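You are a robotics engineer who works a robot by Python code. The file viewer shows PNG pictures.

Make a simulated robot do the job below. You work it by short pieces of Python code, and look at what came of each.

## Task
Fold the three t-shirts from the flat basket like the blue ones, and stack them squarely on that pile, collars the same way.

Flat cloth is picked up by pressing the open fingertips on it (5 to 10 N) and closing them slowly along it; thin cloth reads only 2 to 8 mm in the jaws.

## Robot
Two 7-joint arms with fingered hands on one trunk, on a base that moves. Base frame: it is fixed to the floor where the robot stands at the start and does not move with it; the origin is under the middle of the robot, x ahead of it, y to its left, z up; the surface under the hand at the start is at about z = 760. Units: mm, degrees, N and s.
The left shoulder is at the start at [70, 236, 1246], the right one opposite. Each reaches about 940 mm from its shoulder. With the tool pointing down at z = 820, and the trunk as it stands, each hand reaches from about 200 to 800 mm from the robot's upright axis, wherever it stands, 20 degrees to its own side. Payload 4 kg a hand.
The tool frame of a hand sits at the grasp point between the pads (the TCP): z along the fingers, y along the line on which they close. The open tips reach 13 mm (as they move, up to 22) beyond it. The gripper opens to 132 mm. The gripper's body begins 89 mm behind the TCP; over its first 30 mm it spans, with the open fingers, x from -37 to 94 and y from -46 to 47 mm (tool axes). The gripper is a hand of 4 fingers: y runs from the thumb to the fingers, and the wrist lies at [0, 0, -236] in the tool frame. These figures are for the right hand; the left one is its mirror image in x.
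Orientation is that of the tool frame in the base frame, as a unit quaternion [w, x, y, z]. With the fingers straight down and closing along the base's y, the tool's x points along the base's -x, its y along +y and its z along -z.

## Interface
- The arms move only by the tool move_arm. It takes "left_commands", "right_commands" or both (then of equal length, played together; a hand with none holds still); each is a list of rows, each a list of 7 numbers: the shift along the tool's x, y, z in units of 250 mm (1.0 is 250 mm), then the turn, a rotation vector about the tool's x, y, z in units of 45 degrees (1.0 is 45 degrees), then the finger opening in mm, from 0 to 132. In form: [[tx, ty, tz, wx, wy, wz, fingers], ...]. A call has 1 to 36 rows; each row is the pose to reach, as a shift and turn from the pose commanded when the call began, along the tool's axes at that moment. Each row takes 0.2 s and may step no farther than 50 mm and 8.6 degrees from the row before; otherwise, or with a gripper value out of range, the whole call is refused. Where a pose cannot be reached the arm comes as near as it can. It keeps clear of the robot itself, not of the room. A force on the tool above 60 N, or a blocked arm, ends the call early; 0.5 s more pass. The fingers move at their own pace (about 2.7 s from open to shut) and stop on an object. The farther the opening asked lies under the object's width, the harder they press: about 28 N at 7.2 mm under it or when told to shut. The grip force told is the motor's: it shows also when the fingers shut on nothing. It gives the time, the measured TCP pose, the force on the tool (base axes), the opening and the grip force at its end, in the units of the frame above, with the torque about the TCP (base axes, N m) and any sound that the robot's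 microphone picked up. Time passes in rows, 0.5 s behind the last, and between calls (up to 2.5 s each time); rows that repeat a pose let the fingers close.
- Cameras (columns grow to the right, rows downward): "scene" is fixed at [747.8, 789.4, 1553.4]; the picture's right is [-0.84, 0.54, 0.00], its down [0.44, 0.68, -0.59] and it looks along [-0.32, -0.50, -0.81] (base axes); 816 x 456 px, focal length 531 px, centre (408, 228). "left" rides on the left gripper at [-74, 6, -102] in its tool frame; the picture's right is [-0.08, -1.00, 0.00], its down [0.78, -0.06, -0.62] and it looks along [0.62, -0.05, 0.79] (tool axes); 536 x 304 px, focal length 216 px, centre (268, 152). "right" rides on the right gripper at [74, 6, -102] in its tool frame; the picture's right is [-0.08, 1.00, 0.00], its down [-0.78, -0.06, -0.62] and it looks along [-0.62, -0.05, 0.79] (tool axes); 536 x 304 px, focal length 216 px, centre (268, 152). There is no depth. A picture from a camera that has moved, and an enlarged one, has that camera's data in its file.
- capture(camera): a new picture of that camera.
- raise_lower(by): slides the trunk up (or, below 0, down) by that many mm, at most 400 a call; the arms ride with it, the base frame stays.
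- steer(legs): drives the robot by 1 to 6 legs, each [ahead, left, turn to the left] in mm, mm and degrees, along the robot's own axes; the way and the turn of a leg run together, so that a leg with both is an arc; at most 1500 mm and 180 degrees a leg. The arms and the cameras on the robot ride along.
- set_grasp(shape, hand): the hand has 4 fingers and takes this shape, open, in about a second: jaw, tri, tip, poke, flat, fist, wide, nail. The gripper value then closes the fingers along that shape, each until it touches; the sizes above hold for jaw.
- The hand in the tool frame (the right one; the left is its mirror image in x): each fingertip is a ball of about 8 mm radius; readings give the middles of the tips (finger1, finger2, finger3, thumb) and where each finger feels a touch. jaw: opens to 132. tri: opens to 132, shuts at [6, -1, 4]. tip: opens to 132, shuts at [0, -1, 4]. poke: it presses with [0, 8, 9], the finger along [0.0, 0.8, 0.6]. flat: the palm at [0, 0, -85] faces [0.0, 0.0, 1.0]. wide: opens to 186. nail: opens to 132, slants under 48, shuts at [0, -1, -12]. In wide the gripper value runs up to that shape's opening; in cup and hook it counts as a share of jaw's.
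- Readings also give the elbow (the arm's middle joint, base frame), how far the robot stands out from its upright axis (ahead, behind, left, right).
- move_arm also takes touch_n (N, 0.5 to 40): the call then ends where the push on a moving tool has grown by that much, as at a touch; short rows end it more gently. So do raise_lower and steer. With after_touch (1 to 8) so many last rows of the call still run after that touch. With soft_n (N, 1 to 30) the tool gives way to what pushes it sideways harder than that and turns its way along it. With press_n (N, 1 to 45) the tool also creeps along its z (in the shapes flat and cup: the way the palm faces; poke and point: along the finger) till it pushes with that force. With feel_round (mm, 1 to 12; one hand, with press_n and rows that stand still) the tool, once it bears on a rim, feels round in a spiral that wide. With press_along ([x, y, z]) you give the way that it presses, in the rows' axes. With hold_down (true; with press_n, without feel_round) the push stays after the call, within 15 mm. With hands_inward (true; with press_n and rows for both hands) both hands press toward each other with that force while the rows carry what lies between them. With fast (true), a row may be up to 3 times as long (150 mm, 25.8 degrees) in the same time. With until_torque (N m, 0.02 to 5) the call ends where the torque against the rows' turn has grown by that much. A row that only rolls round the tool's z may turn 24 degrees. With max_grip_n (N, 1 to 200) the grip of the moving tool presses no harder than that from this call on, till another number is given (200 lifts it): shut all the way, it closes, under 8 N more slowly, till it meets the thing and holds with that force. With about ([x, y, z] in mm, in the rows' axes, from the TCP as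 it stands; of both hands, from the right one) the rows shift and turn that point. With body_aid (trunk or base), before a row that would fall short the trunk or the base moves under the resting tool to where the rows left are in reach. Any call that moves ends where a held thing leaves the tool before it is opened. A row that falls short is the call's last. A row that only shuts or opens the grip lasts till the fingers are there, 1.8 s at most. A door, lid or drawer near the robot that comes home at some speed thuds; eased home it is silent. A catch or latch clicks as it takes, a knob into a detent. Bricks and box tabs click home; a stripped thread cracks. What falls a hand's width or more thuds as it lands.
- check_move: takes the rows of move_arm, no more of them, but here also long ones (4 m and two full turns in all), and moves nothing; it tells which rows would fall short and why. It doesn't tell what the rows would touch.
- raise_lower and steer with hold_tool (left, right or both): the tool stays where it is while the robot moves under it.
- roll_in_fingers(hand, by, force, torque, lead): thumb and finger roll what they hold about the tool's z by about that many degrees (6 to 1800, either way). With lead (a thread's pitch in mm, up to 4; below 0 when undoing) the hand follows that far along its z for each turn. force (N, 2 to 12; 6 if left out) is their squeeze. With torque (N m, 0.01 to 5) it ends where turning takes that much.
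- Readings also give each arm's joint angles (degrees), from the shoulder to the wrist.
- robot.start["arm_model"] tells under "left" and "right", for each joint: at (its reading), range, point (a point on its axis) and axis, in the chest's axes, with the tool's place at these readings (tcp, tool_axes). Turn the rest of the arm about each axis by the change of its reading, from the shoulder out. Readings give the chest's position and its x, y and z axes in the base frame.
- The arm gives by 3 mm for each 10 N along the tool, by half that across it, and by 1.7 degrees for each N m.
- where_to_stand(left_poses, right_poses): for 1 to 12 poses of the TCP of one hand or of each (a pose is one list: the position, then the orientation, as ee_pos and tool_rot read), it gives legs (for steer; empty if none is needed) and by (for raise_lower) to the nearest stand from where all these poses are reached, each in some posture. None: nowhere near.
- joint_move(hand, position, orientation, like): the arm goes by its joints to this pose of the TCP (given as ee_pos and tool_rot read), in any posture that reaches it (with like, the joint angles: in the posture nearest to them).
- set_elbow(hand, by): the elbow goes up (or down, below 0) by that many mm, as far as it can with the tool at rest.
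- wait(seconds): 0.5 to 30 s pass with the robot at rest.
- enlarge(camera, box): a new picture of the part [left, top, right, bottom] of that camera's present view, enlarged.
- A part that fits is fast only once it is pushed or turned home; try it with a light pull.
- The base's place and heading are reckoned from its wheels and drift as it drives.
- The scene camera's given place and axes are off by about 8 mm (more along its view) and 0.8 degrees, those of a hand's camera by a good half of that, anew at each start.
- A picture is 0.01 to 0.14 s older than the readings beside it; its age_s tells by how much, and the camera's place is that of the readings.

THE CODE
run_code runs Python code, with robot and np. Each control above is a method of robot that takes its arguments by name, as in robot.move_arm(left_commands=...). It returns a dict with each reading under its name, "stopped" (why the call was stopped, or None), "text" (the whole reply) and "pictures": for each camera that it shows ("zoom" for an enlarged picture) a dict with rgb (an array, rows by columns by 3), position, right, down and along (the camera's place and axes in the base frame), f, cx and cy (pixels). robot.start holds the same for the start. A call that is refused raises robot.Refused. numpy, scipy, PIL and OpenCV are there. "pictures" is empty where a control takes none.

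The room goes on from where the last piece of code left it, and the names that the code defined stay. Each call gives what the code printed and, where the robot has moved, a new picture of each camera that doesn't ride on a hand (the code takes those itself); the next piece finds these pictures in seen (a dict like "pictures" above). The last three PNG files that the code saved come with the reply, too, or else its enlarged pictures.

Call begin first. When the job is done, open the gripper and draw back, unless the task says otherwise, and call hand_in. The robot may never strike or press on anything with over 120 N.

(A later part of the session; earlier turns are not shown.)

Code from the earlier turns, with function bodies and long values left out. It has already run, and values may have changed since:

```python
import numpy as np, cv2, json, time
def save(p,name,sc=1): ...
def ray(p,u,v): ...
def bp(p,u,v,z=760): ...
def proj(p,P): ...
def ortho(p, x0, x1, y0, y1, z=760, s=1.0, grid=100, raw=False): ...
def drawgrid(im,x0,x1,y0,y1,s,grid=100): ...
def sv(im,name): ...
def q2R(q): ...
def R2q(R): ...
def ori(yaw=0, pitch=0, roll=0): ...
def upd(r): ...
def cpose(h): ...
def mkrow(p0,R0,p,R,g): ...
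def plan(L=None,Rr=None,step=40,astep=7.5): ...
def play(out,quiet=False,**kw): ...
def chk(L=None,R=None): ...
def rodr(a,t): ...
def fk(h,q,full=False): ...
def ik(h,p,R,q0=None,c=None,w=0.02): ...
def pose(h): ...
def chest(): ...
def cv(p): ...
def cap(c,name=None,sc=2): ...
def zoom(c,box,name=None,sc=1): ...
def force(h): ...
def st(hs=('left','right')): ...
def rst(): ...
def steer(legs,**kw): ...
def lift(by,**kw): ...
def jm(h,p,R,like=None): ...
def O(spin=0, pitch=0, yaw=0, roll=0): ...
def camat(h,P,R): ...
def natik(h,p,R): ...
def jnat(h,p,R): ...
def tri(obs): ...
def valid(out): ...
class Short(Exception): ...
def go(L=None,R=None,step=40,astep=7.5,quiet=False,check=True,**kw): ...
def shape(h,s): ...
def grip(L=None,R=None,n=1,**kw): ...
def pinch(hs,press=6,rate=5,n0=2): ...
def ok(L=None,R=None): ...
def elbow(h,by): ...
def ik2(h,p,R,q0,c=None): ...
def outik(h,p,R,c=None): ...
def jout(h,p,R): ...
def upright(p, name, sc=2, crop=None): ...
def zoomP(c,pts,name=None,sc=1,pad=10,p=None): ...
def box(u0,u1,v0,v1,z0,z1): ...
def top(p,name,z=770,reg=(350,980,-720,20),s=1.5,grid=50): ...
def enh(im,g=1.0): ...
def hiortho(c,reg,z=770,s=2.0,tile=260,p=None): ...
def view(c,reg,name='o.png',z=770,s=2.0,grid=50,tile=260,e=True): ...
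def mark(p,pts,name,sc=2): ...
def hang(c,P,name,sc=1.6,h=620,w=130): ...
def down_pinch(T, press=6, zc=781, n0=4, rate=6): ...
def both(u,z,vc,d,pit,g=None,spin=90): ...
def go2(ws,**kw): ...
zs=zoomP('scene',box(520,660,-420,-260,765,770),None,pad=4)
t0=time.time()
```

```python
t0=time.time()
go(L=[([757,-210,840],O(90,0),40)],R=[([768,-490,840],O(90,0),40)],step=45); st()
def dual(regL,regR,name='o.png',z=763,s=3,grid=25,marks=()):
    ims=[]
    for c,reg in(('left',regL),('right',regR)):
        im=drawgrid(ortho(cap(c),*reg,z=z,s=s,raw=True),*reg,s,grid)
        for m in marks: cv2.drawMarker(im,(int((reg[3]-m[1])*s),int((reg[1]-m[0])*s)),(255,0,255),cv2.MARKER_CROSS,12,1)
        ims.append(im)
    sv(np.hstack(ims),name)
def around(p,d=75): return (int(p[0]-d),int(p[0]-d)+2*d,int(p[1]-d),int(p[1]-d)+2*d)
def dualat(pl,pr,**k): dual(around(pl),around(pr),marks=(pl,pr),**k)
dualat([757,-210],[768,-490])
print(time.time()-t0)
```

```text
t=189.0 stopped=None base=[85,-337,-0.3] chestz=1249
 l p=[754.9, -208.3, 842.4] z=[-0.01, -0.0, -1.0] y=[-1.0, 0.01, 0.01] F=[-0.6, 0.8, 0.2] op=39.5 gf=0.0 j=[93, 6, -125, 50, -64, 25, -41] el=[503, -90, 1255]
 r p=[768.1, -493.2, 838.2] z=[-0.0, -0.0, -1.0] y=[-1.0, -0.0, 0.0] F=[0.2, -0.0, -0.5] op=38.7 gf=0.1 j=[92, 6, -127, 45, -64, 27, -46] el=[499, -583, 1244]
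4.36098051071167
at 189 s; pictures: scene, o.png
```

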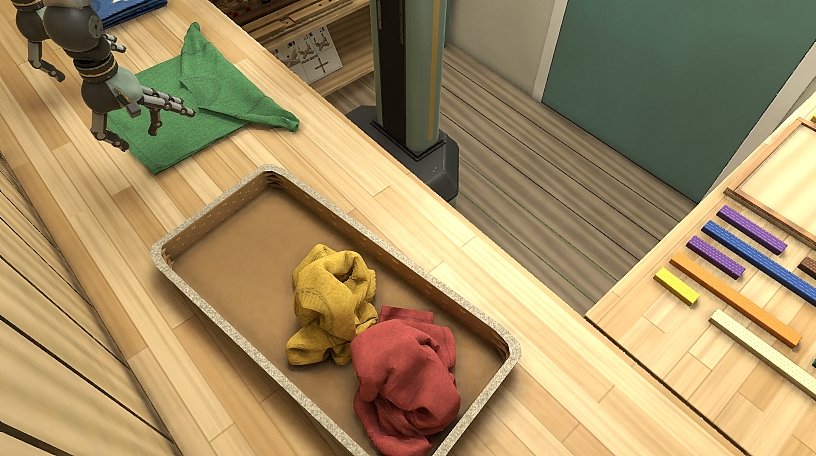

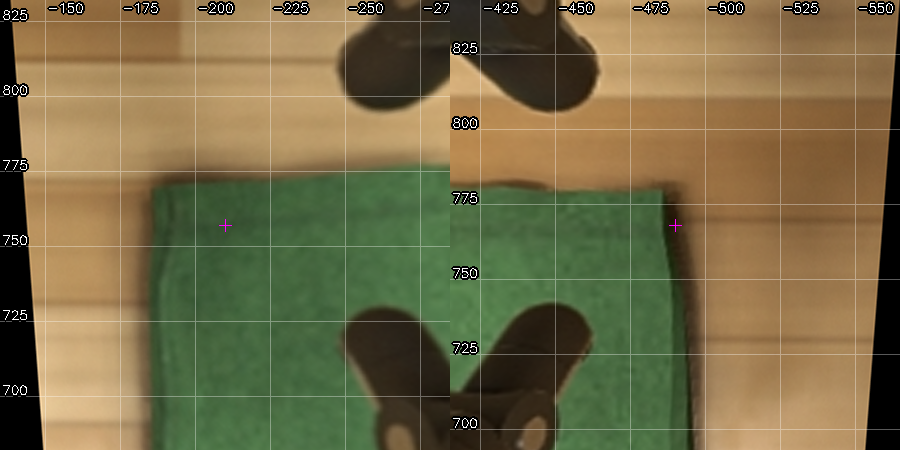

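```python
t0=time.time()
go(L=[([759,-203,810],O(90,0),40)],R=[([767,-469,810],O(90,0),40)],step=30)
down_pinch({'left':([759,-203],O(90,0),40),'right':([767,-469],O(90,0),40)})
go2([both(760,800,-336,266,0),both(730,880,-336,266,-10)],step=25); st()
zs=zoomP('scene',box(480,860,-600,-100,760,900),'z.png',1.2)
print(time.time()-t0)
```

```text
left pinched at [ 758.6 -202.4  772.7] op 10.6 F [1.3 0.8 6.3] [None, None, None, [-1.2, -11.3, 13.9]]
right pinched at [ 767.5 -468.2  773.6] op 9.3 F [1.6 0.9 5.4] [None, None, None, [0.9, -11.8, 13.1]]
t=198.8 stopped=None base=[85,-337,-0.3] chestz=1250
 l p=[729.2, -203.2, 876.8] z=[0.16, 0.01, -0.99] y=[-0.99, -0.0, -0.16] F=[0.5, -1.2, 0.1] op=10.2 gf=27.6 j=[99, 19, -118, 78, -63, 5, -29] el=[489, -15, 1288]
 r p=[727.1, -467.8, 878.7] z=[0.17, -0.0, -0.99] y=[-0.99, -0.0, -0.17] F=[0.2, -0.3, 0.2] op=9.2 gf=28.2 j=[99, 20, -117, 79, -63, 4, -30] el=[485, -661, 1288]
73.77342915534973
at 199 s; pictures: scene, z.png
```

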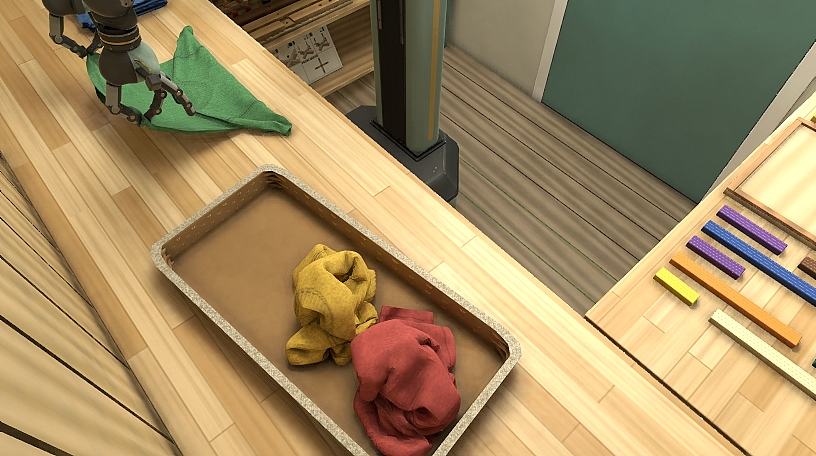

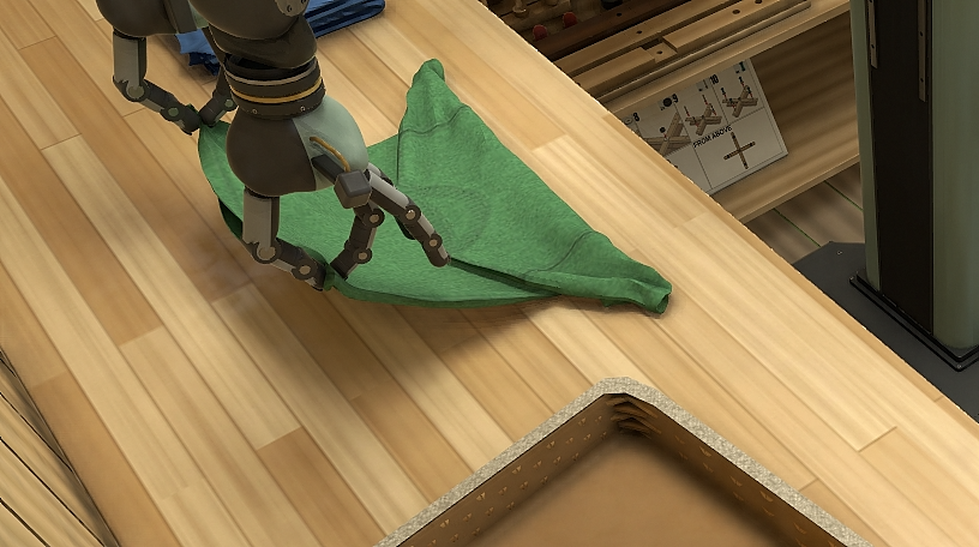

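```python
t0=time.time()
W=[both(640,1000,-336,268,-15),both(520,1120,-336,268,-10)]
go2(W,step=35)
lift(110); 
W=[both(440,1230,-336,268,-5)]
go2(W,step=25); st()
zs=zoomP('scene',box(380,520,-600,-80,760,1150),'z.png',1.2)
print(time.time()-t0)
```

```text
!! right off by 6.0 0.3
STOP: None []
t=209.4 stopped=None base=[85,-337,-0.3] chestz=1361
 l p=[439.9, -202.1, 1229.7] z=[0.09, -0.0, -1.0] y=[-1.0, 0.0, -0.09] F=[-0.3, 0.2, 0.2] op=10.2 gf=28.8 j=[144, 36, -108, 139, -68, 34, 13] el=[339, 79, 1596]
 r p=[440.9, -469.8, 1230.3] z=[0.09, 0.0, -1.0] y=[-1.0, 0.0, -0.09] F=[0.0, -0.4, -0.5] op=9.2 gf=27.6 j=[142, 36, -107, 138, -69, 34, 13] el=[337, -750, 1591]
112.65497279167175
at 210 s; pictures: scene, z.png
```

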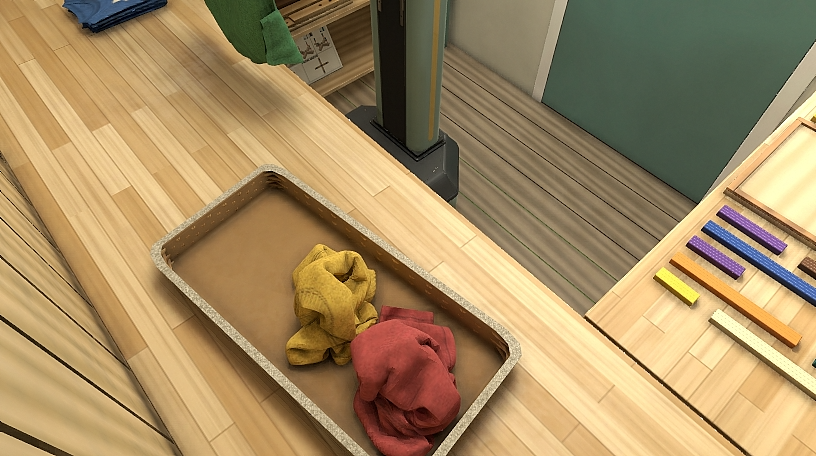

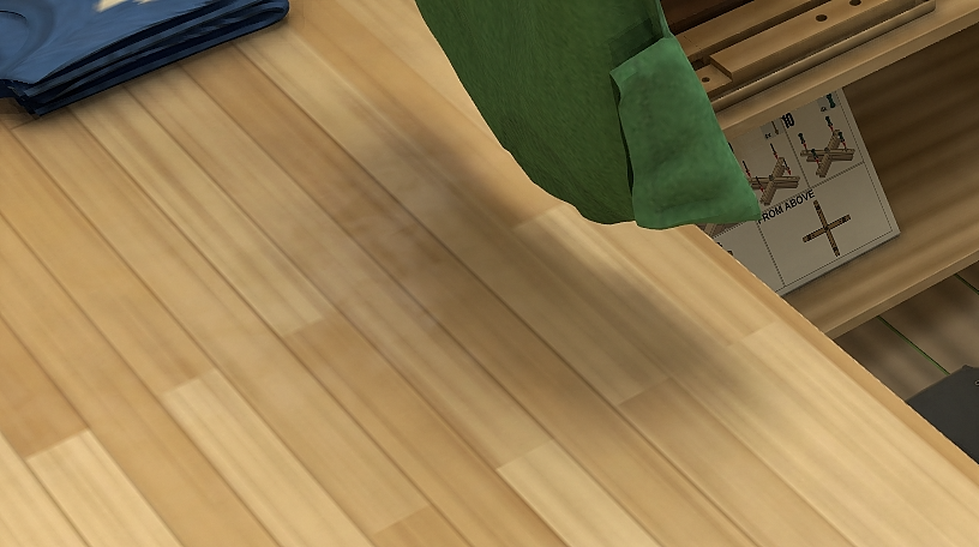

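```python
t0=time.time()
go2([both(450,1250,-336,268,-5)])
lift(-90)
go2([both(520,1090,-336,268,-10),both(620,990,-336,268,-12),both(730,870,-336,268,-15),both(795,805,-336,268,-15),both(810,785,-336,268,-15)],step=25); st()
view('scene',(360,880,-660,-40),s=1.6,z=766,tile=700,e=False)
print(time.time()-t0)
```

```text
t=220.6 stopped=None base=[85,-337,-0.4] chestz=1268
 l p=[811.5, -202.1, 790.7] z=[0.24, -0.0, -0.97] y=[-0.97, 0.0, -0.24] F=[-2.1, -0.5, 9.3] op=7.6 gf=28.2 j=[85, 5, -129, 44, -48, 12, -39] el=[498, -95, 1219]
 r p=[807.2, -469.0, 789.8] z=[0.24, 0.0, -0.97] y=[-0.97, 0.0, -0.24] F=[-1.5, -0.5, 12.4] op=9.2 gf=28.1 j=[85, 5, -128, 44, -48, 12, -40] el=[493, -579, 1218]
118.32292318344116
at 221 s; pictures: scene, o.png
```

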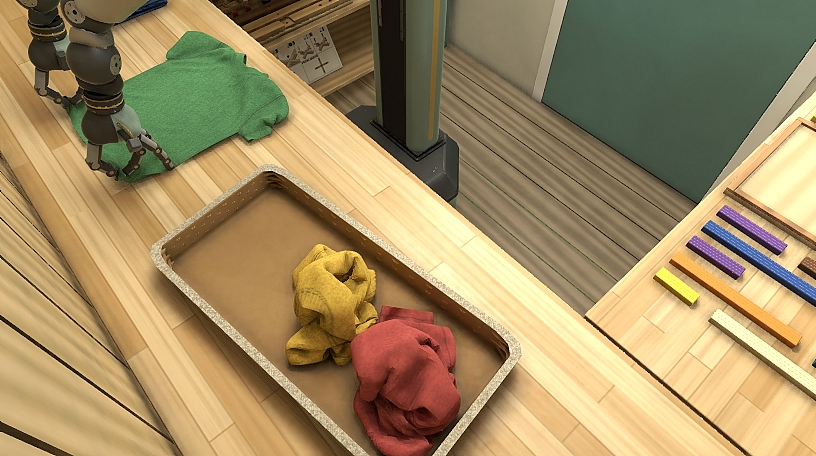

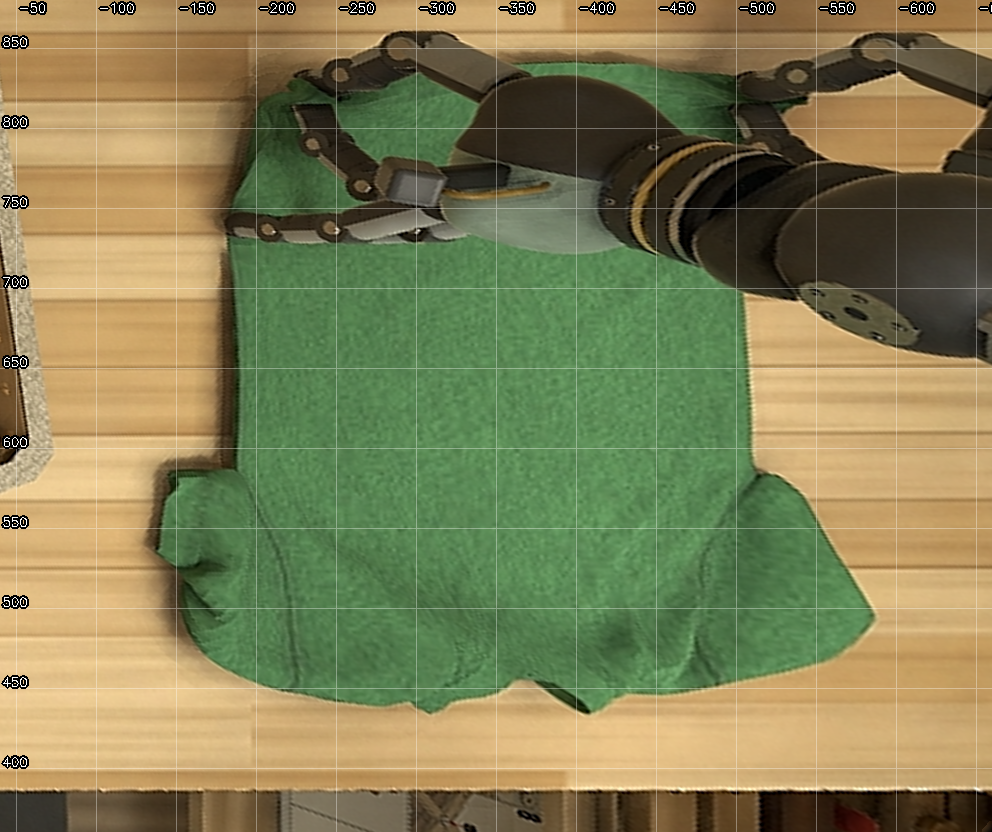

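```python
t0=time.time()
go2([both(810,790,-336,268,-10)],quiet=True)
grip(L=45,R=45)
go2([both(812,840,-336,275,-12,50)],step=25)
VR=O(90,-10,0,roll=-25); VLt=O(90,-10,0,roll=25)
go(L=[([700,-50,1050],O(90,-10),60)],R=[([640,-440,1080],VR,132)],step=45); st()
view('right',(380,880,-660,-40),s=1.6,z=765,tile=330,e=False)
zs=zoomP('scene',box(400,860,-600,-100,760,770),'z.png',1.4)
print(time.time()-t0)
```

```text
t=231.9 stopped=None base=[85,-337,-0.3] chestz=1271
 l p=[699.3, -50.0, 1048.8] z=[0.17, -0.0, -0.98] y=[-0.98, 0.0, -0.17] F=[-0.4, -0.4, -0.9] op=59.9 gf=0.1 j=[118, 41, -118, 92, -74, 13, -41] el=[410, 110, 1389]
 r p=[640.3, -439.1, 1079.6] z=[0.15, -0.43, -0.89] y=[-0.99, 0.0, -0.17] F=[-0.3, 0.0, 0.4] op=132.0 gf=0.0 j=[130, -4, -130, 91, -75, 29, -8] el=[428, -518, 1479]
63.39177989959717
at 232 s; pictures: scene, o.png, z.png
```

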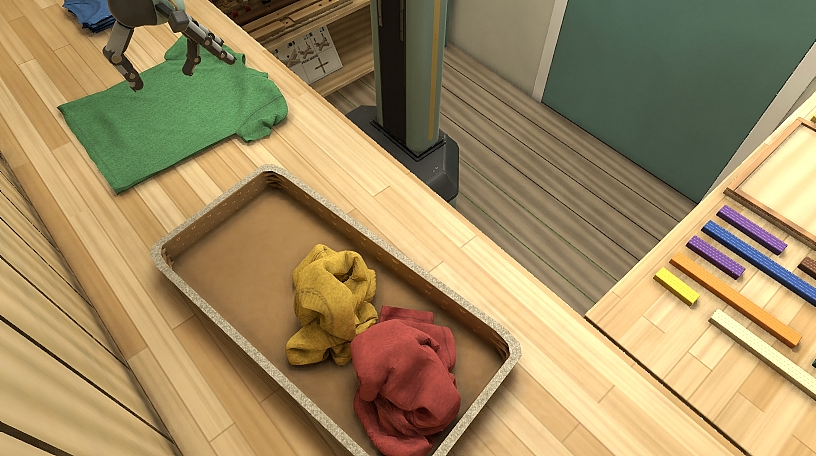

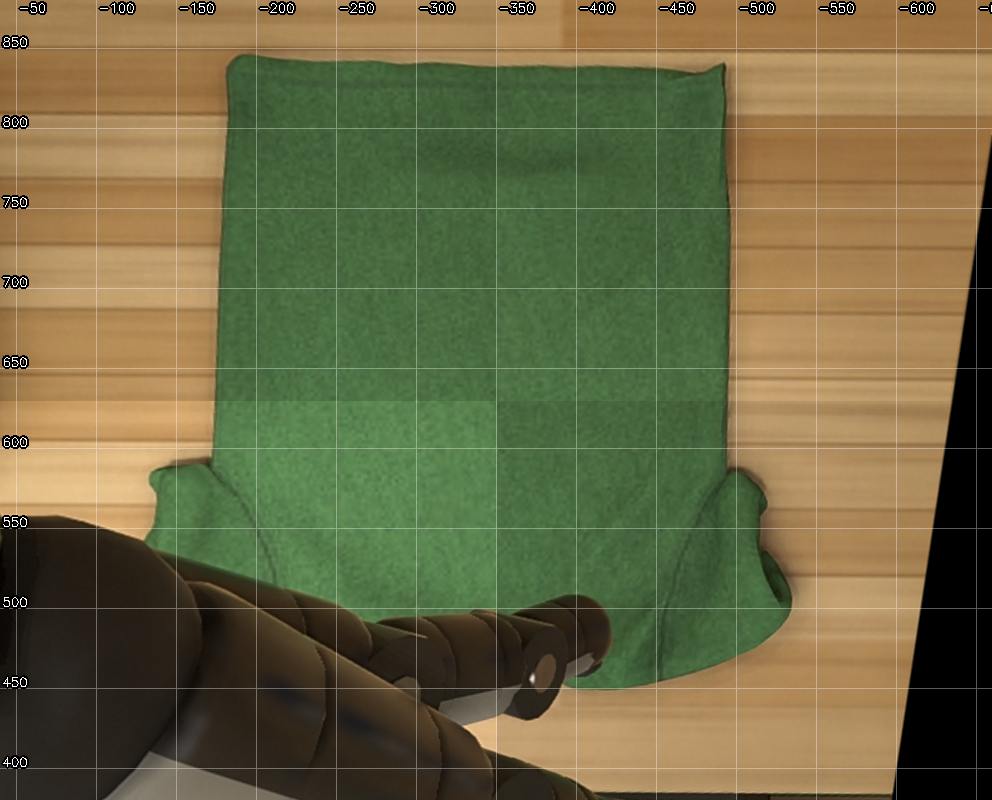

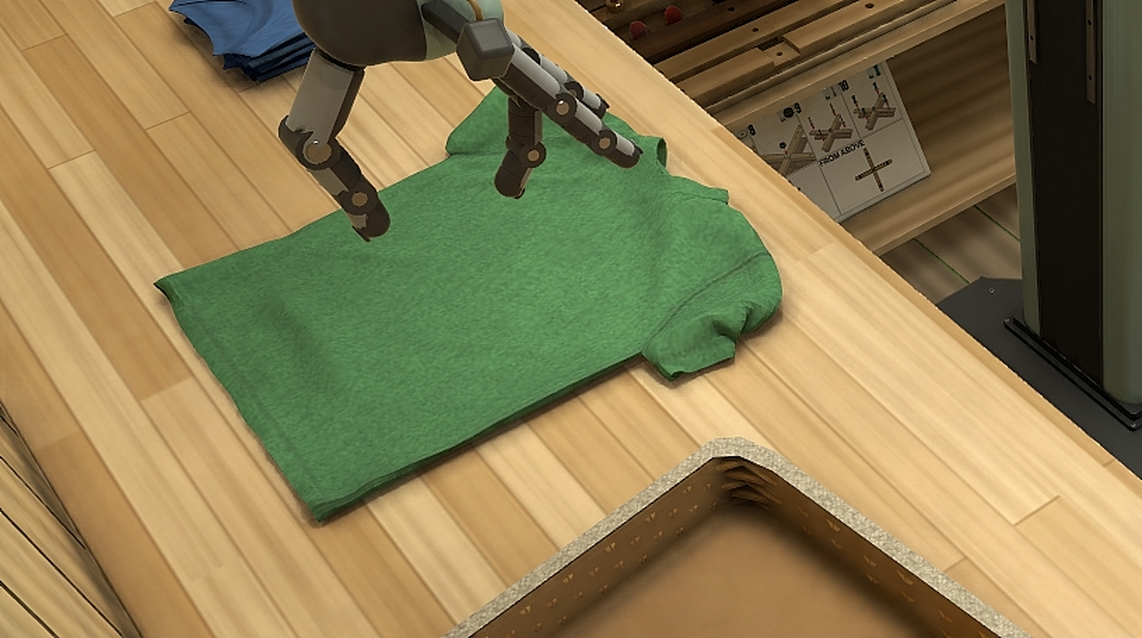

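```python
t0=time.time()
go(L=[([510,-110,900],O(90,0),100)],R=[([510,-560,900],O(90,0),100)],step=45); st()
a=cap('left'); b=cap('right')
upright(a,'left.png',1.7); upright(b,'right.png',1.7)
dual((400,630,-340,-80),(400,630,-590,-330),s=2.2,z=768,grid=50)
print(time.time()-t0)
```

```text
t=234.3 stopped=None base=[85,-337,-0.4] chestz=1269
 l p=[512.9, -108.2, 900.3] z=[-0.0, -0.0, -1.0] y=[-1.0, -0.01, 0.0] F=[-0.1, -0.3, -0.3] op=99.1 gf=0.0 j=[105, 46, -120, 122, -68, -1, -16] el=[408, 133, 1322]
 r p=[507.5, -560.3, 896.4] z=[-0.0, -0.0, -1.0] y=[-1.0, 0.0, 0.0] F=[-0.7, 0.1, 0.8] op=100.3 gf=0.1 j=[109, 44, -126, 123, -64, -1, -15] el=[410, -793, 1336]
7.425493240356445
at 234 s; pictures: scene, left.png, right.png, o.png
```

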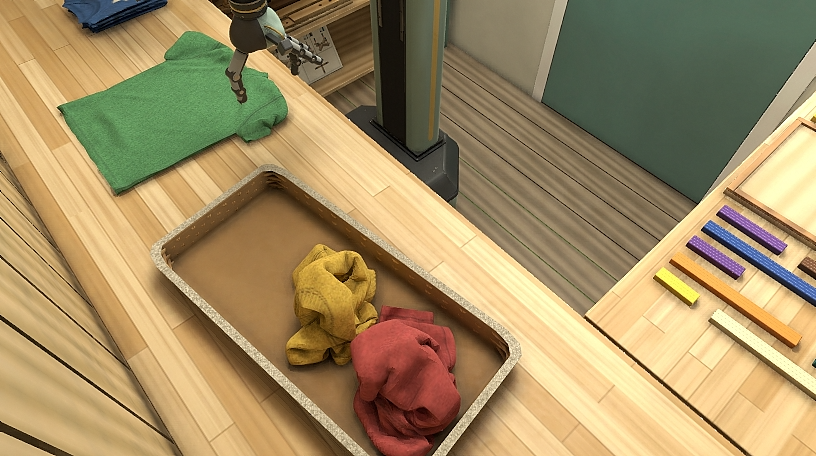

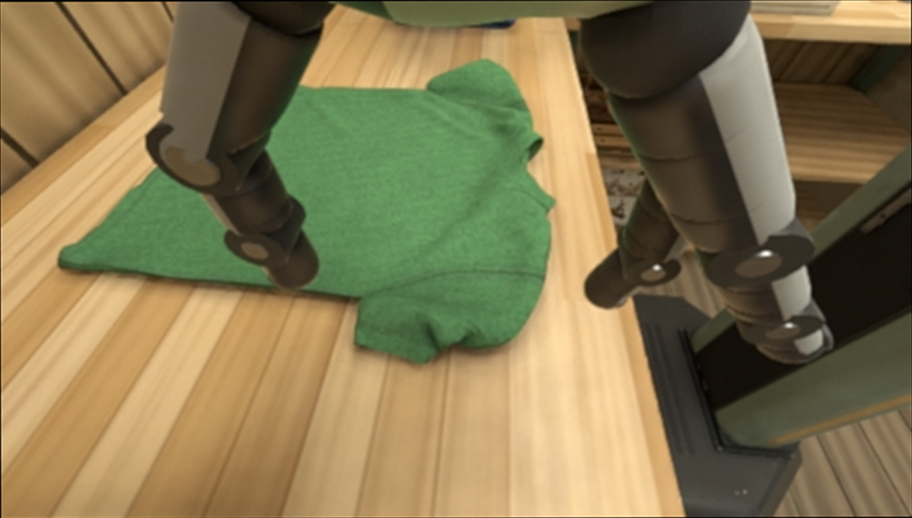

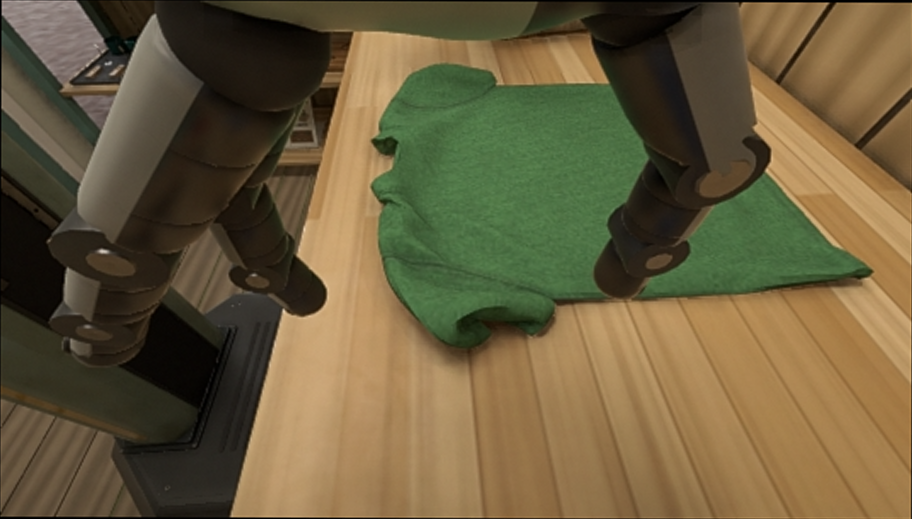

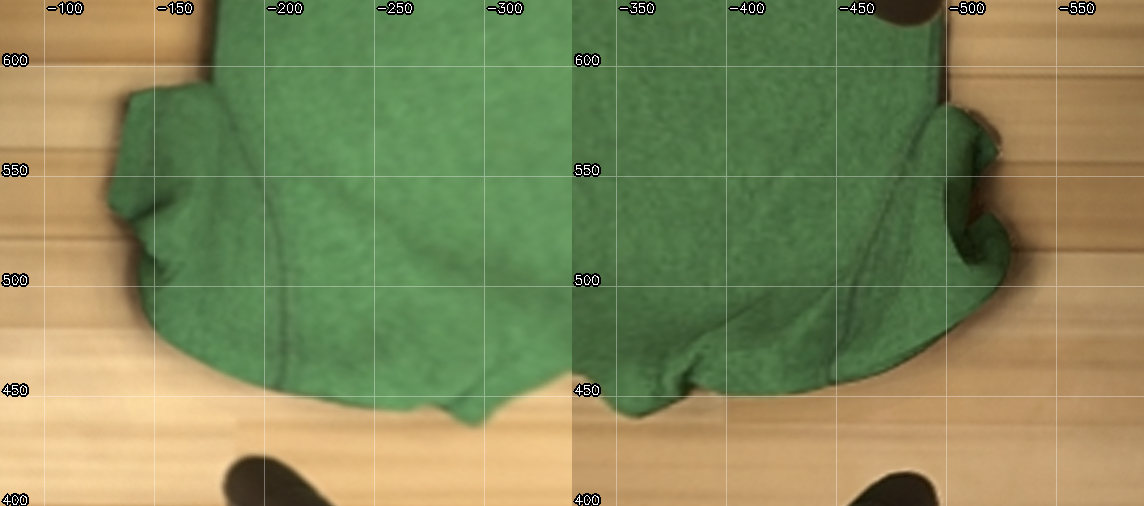

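```python
t0=time.time()
go(L=[([463,-210,815],O(90,0),36)],R=[([467,-447,815],O(90,0),36)],step=40)
down_pinch({'left':([463,-210],O(90,0),36),'right':([467,-447],O(90,0),36)})
go(L=[([465,-208,810],O(90,0)),([480,-200,880],O(90,0,0,roll=15))],R=[([469,-449,810],O(90,0)),([480,-460,880],O(90,0,0,roll=-15))],step=25); st()
zs=zoomP('scene',box(400,860,-600,-100,760,880),'z.png',1.4)
upright(cap('left'),'left.png',1.5); upright(cap('right'),'right.png',1.5)
print(time.time()-t0)
```

```text
left pinched at [ 464.9 -209.7  773.2] op 13.0 F [-0.3  0.5  6. ] None
right pinched at [ 467.  -445.3  773.9] op 11.4 F [ 0.9 -0.7  7.2] None
t=245.0 stopped=None base=[85,-337,-0.3] chestz=1272
 l p=[479.0, -199.1, 876.7] z=[-0.0, 0.26, -0.97] y=[-1.0, 0.0, 0.0] F=[0.3, -1.5, -0.6] op=12.9 gf=28.4 j=[101, 14, -121, 118, -75, 0, 10] el=[490, -39, 1322]
 r p=[478.5, -460.4, 878.8] z=[0.0, -0.25, -0.97] y=[-1.0, -0.0, -0.0] F=[-0.5, 0.6, -0.5] op=11.2 gf=28.0 j=[102, 13, -121, 118, -74, 1, 10] el=[491, -620, 1328]
82.03613686561584
at 246 s; pictures: scene, z.png, left.png, right.png
```

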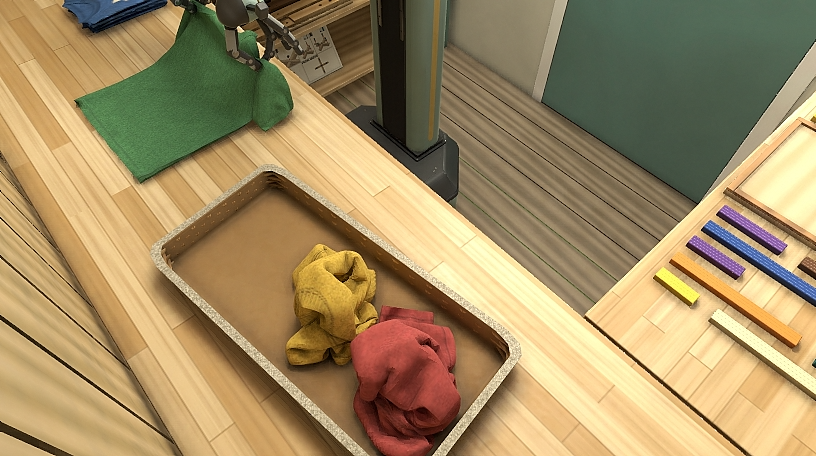

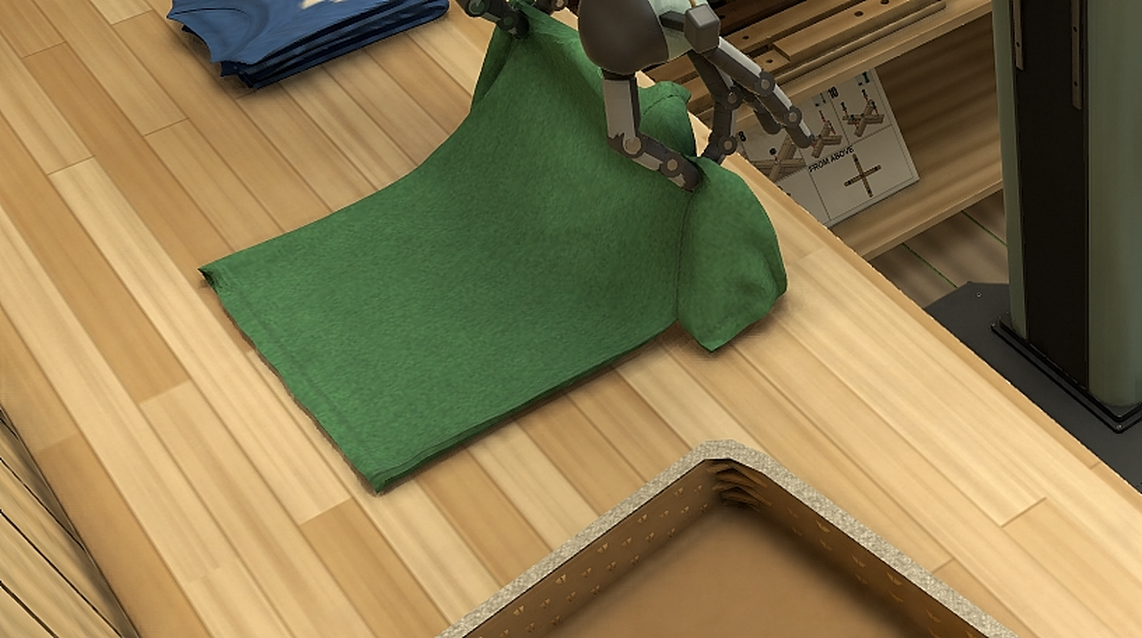

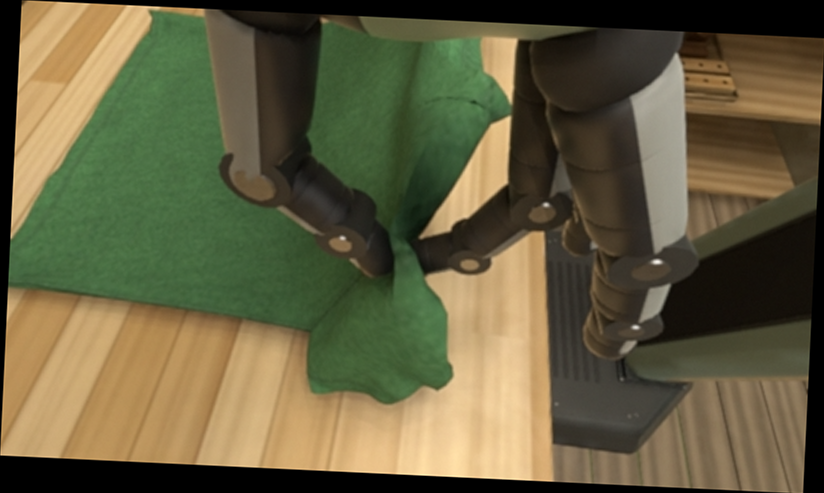

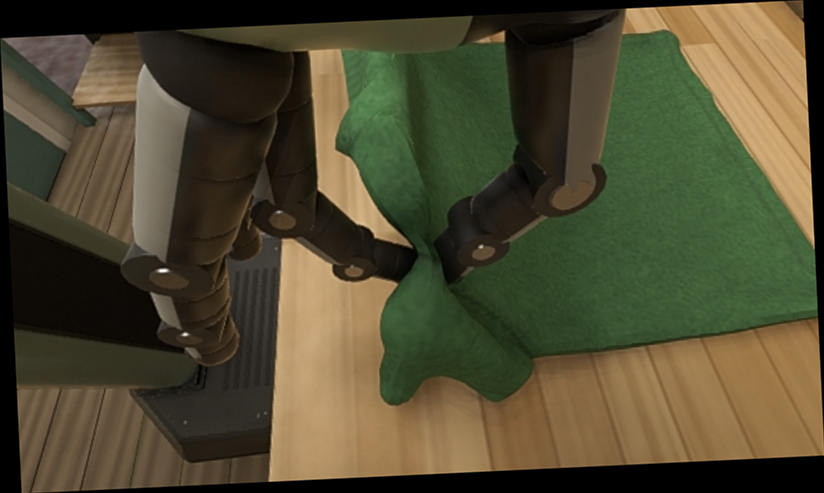

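```python
t0=time.time()
def sh(u,z,d,roll,vc=-333,g=None): return ([u,vc+d/2,z],O(90,0,0,roll=roll),g),([u,vc-d/2,z],O(90,0,0,roll=-roll),g)
go2([sh(460,845,225,20),sh(440,800,180,20),sh(428,785,200,10),sh(422,782,256,0)],step=15)
grip(L=40,R=40)
go2([sh(422,820,256,0,g=45),sh(500,900,420,0,g=100)],step=35); st()
dual((380,630,-340,-60),(380,630,-610,-330),s=2.0,z=766,grid=50)
zs=zoomP('scene',box(380,830,-600,-100,760,780),'z.png',1.4)
print(time.time()-t0)
```

```text
!! left off by 110.7 15.2
!! right off by 112.2 14.7
STOP: stopped in row 1 (left hand): the arm was blocked (arm near the other arm); the commanded pose is now the measured one []
t=249.7 stopped=None base=[85,-337,-0.3] chestz=1273
 l p=[500.3, -123.3, 900.4] z=[0.0, -0.01, -1.0] y=[-1.0, 0.0, -0.0] F=[-1.4, 0.5, 0.6] op=94.5 gf=0.0 j=[107, 44, -123, 124, -65, -2, -13] el=[416, 122, 1335]
 r p=[500.4, -542.2, 903.3] z=[-0.01, 0.0, -1.0] y=[-1.0, -0.0, 0.01] F=[-0.3, 0.2, -0.1] op=95.9 gf=0.1 j=[108, 42, -124, 124, -64, -1, -12] el=[420, -785, 1342]
26.566543102264404
at 250 s; pictures: scene, o.png, z.png
```

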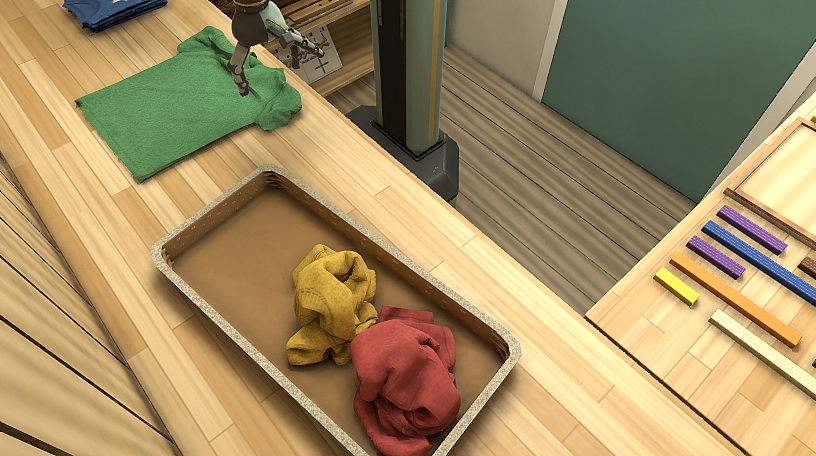

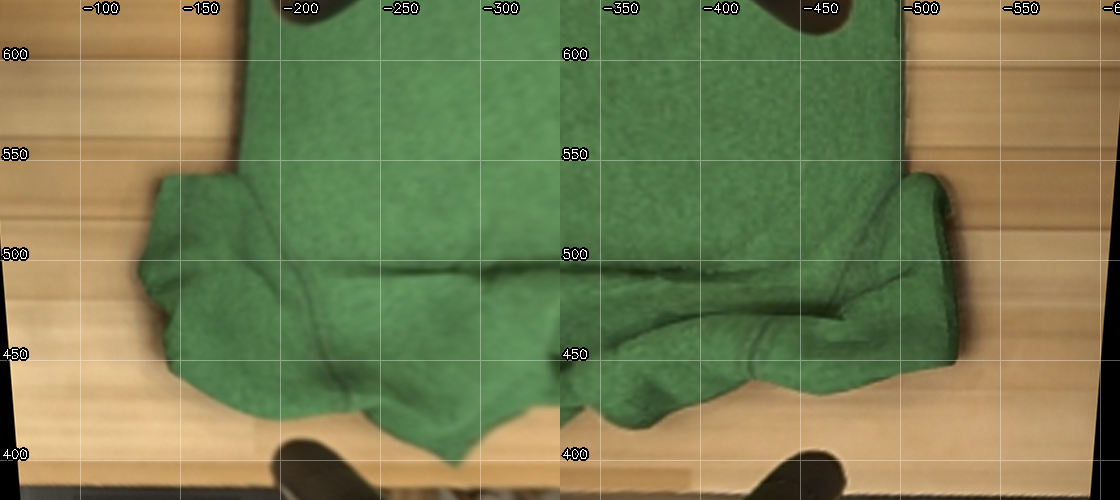

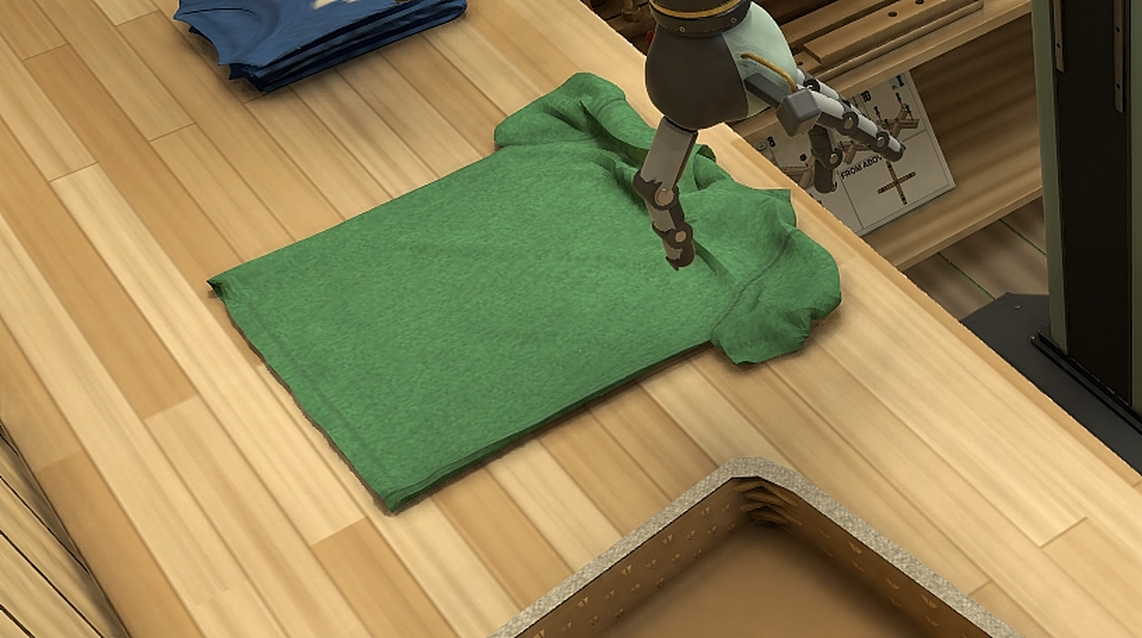

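```python
_go=go
def go(L=None,R=None,quiet=False,**kw):
    r=_go(L=L,R=R,quiet=quiet,**kw)
    if r['stopped'] and 'touch_n' not in kw: raise Short('stopped: '+str(r['stopped']))
    if r.get('bad') and not quiet and 'touch_n' not in kw and 'press_n' not in kw:
        out=plan(L,R)
        for h in out:
            if np.linalg.norm(pose(h)[0]-out[h][-1][0])>15: raise Short('fell short '+h)
    return r
t0=time.time()
go(L=[([435,-228,820],O(90,0),32)],R=[([449,-432,820],O(90,0),32)],step=40)
down_pinch({'left':([435,-228],O(90,0),32),'right':([449,-432],O(90,0),32)})
go(L=[([433,-225,790],O(90,0)),([418,-208,792],O(90,0))],R=[([445,-435,790],O(90,0)),([418,-458,792],O(90,0))],step=12); st()
zs=zoomP('scene',box(380,830,-600,-100,760,780),'z.png',1.4)
print(time.time()-t0)
```

```text
left pinched at [ 436.6 -229.4  772.9] op 11.3 F [-0.4  0.5  6.3] None
right pinched at [ 450.2 -435.   773.9] op 10.4 F [1.5 1.4 5.9] None
t=259.2 stopped=None base=[85,-337,-0.3] chestz=1270
 l p=[416.9, -208.6, 789.9] z=[-0.01, 0.0, -1.0] y=[-1.0, -0.0, 0.01] F=[-0.2, -4.3, 0.0] op=11.2 gf=27.9 j=[90, 25, -127, 124, -59, -20, 4] el=[480, 26, 1249]
 r p=[417.2, -455.3, 790.6] z=[0.0, 0.0, -1.0] y=[-1.0, -0.0, -0.0] F=[-0.2, 4.3, 0.3] op=10.2 gf=27.4 j=[90, 24, -127, 124, -58, -20, 4] el=[479, -693, 1255]
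79.78830480575562
at 260 s; pictures: scene, z.png
```

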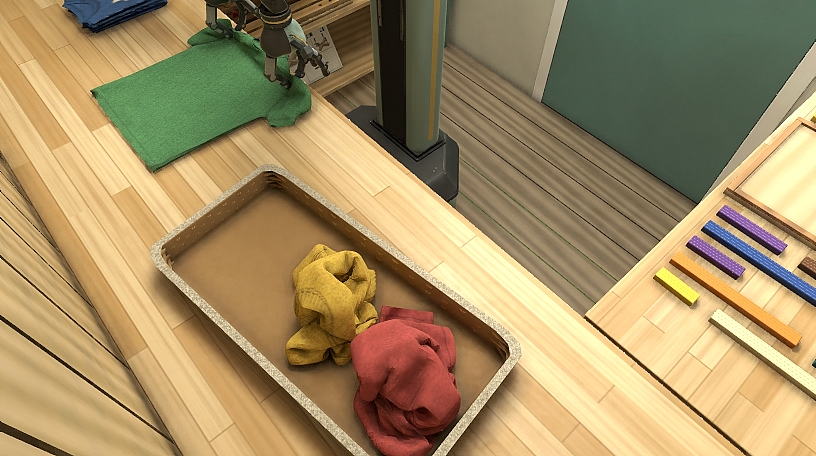

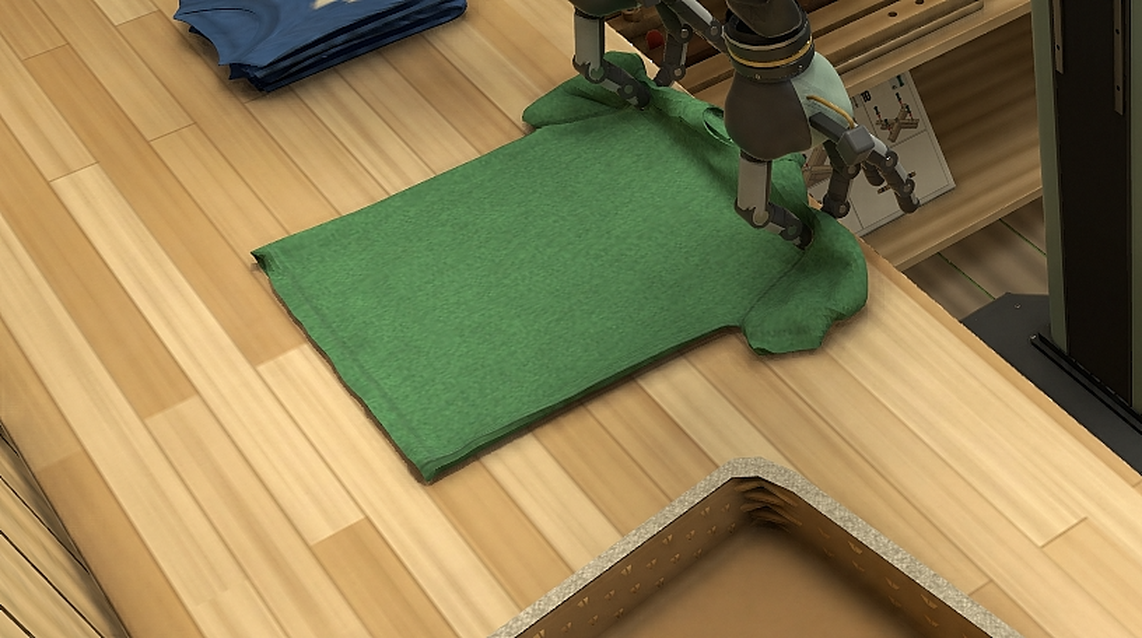

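```python
t0=time.time()
go2([sh(420,779,240,0)],step=12)
grip(L=40,R=40)
go2([sh(420,820,240,0,g=45),sh(480,900,420,0,g=100)],step=35); st()
dual((340,600,-340,-60),(340,600,-610,-330),s=2.0,z=766,grid=50)
zs=zoomP('scene',box(360,800,-600,-100,760,780),'z.png',1.4)
print(time.time()-t0)
```

```text
t=264.2 stopped=None base=[85,-337,-0.3] chestz=1273
 l p=[481.2, -123.7, 901.3] z=[-0.01, 0.0, -1.0] y=[-1.0, -0.0, 0.01] F=[-0.2, 0.4, -0.6] op=99.5 gf=0.1 j=[107, 43, -124, 128, -66, -3, -10] el=[415, 118, 1334]
 r p=[478.8, -540.9, 898.0] z=[0.0, -0.0, -1.0] y=[-1.0, -0.0, 0.0] F=[-0.1, -0.5, 0.1] op=99.0 gf=0.1 j=[108, 43, -126, 128, -64, -4, -9] el=[418, -784, 1342]
40.41036510467529
at 264 s; pictures: scene, o.png, z.png
```

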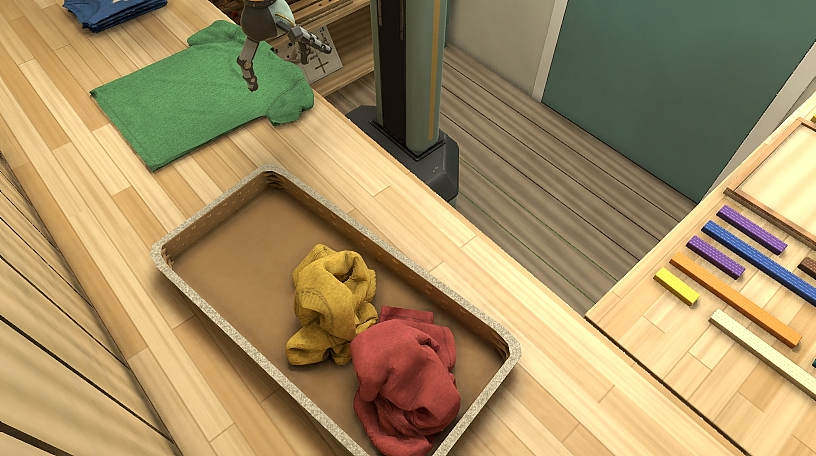

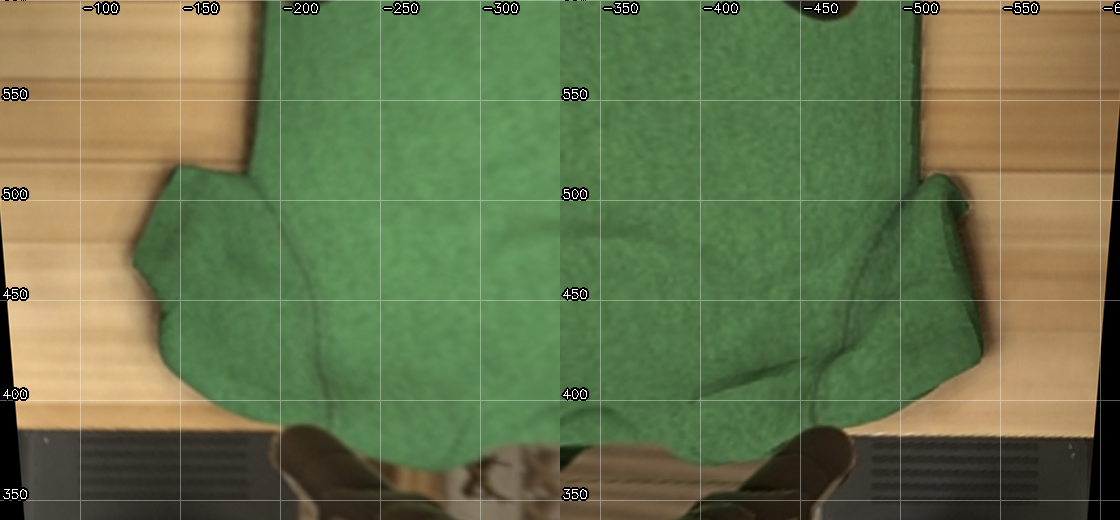

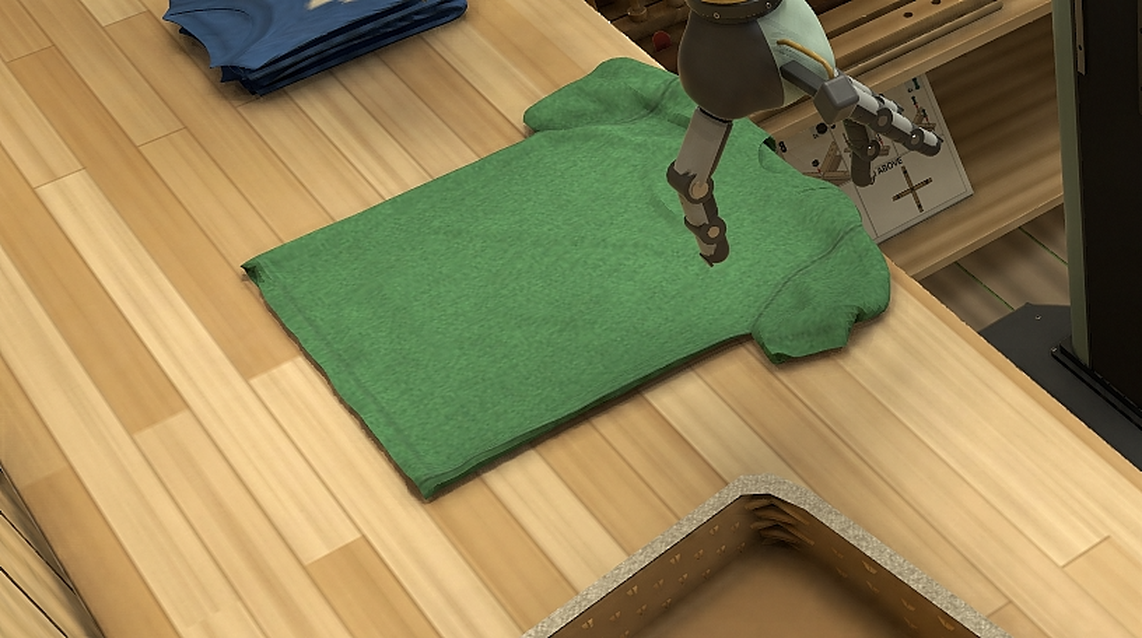

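```python
t0=time.time()
steer([[0,-110,0]]); 
print(ok(L=[([450,-520,850],O(180,0)),([450,-520,773],O(180,0))],R=[([750,-500,850],O(0,0)),([750,-500,773],O(0,0))]))
go(L=[([480,-300,900],O(130,0),36),([450,-520,850],O(180,0),36)],R=[([700,-600,900],O(40,0),36),([750,-500,850],O(0,0),36)],step=45); st()
dual((360,600,-620,-380),(620,860,-600,-340),s=2.2,z=766,grid=25)
print(time.time()-t0)
```

```text
ok
t=270.0 stopped=None base=[82,-444,-0.1] chestz=1268
 l p=[448.0, -516.5, 850.3] z=[0.0, -0.0, -1.0] y=[0.0, -1.0, 0.0] F=[0.3, -0.0, -0.1] op=36.0 gf=0.1 j=[90, -3, -109, 104, -71, -5, 106] el=[496, -256, 1258]
 r p=[750.4, -501.1, 850.5] z=[-0.0, -0.0, -1.0] y=[-0.01, 1.0, -0.0] F=[0.2, -0.7, 0.1] op=36.7 gf=0.1 j=[87, -6, -119, 34, -70, 22, 44] el=[495, -620, 1238]
8.590598344802856
at 270 s; pictures: scene, o.png
```

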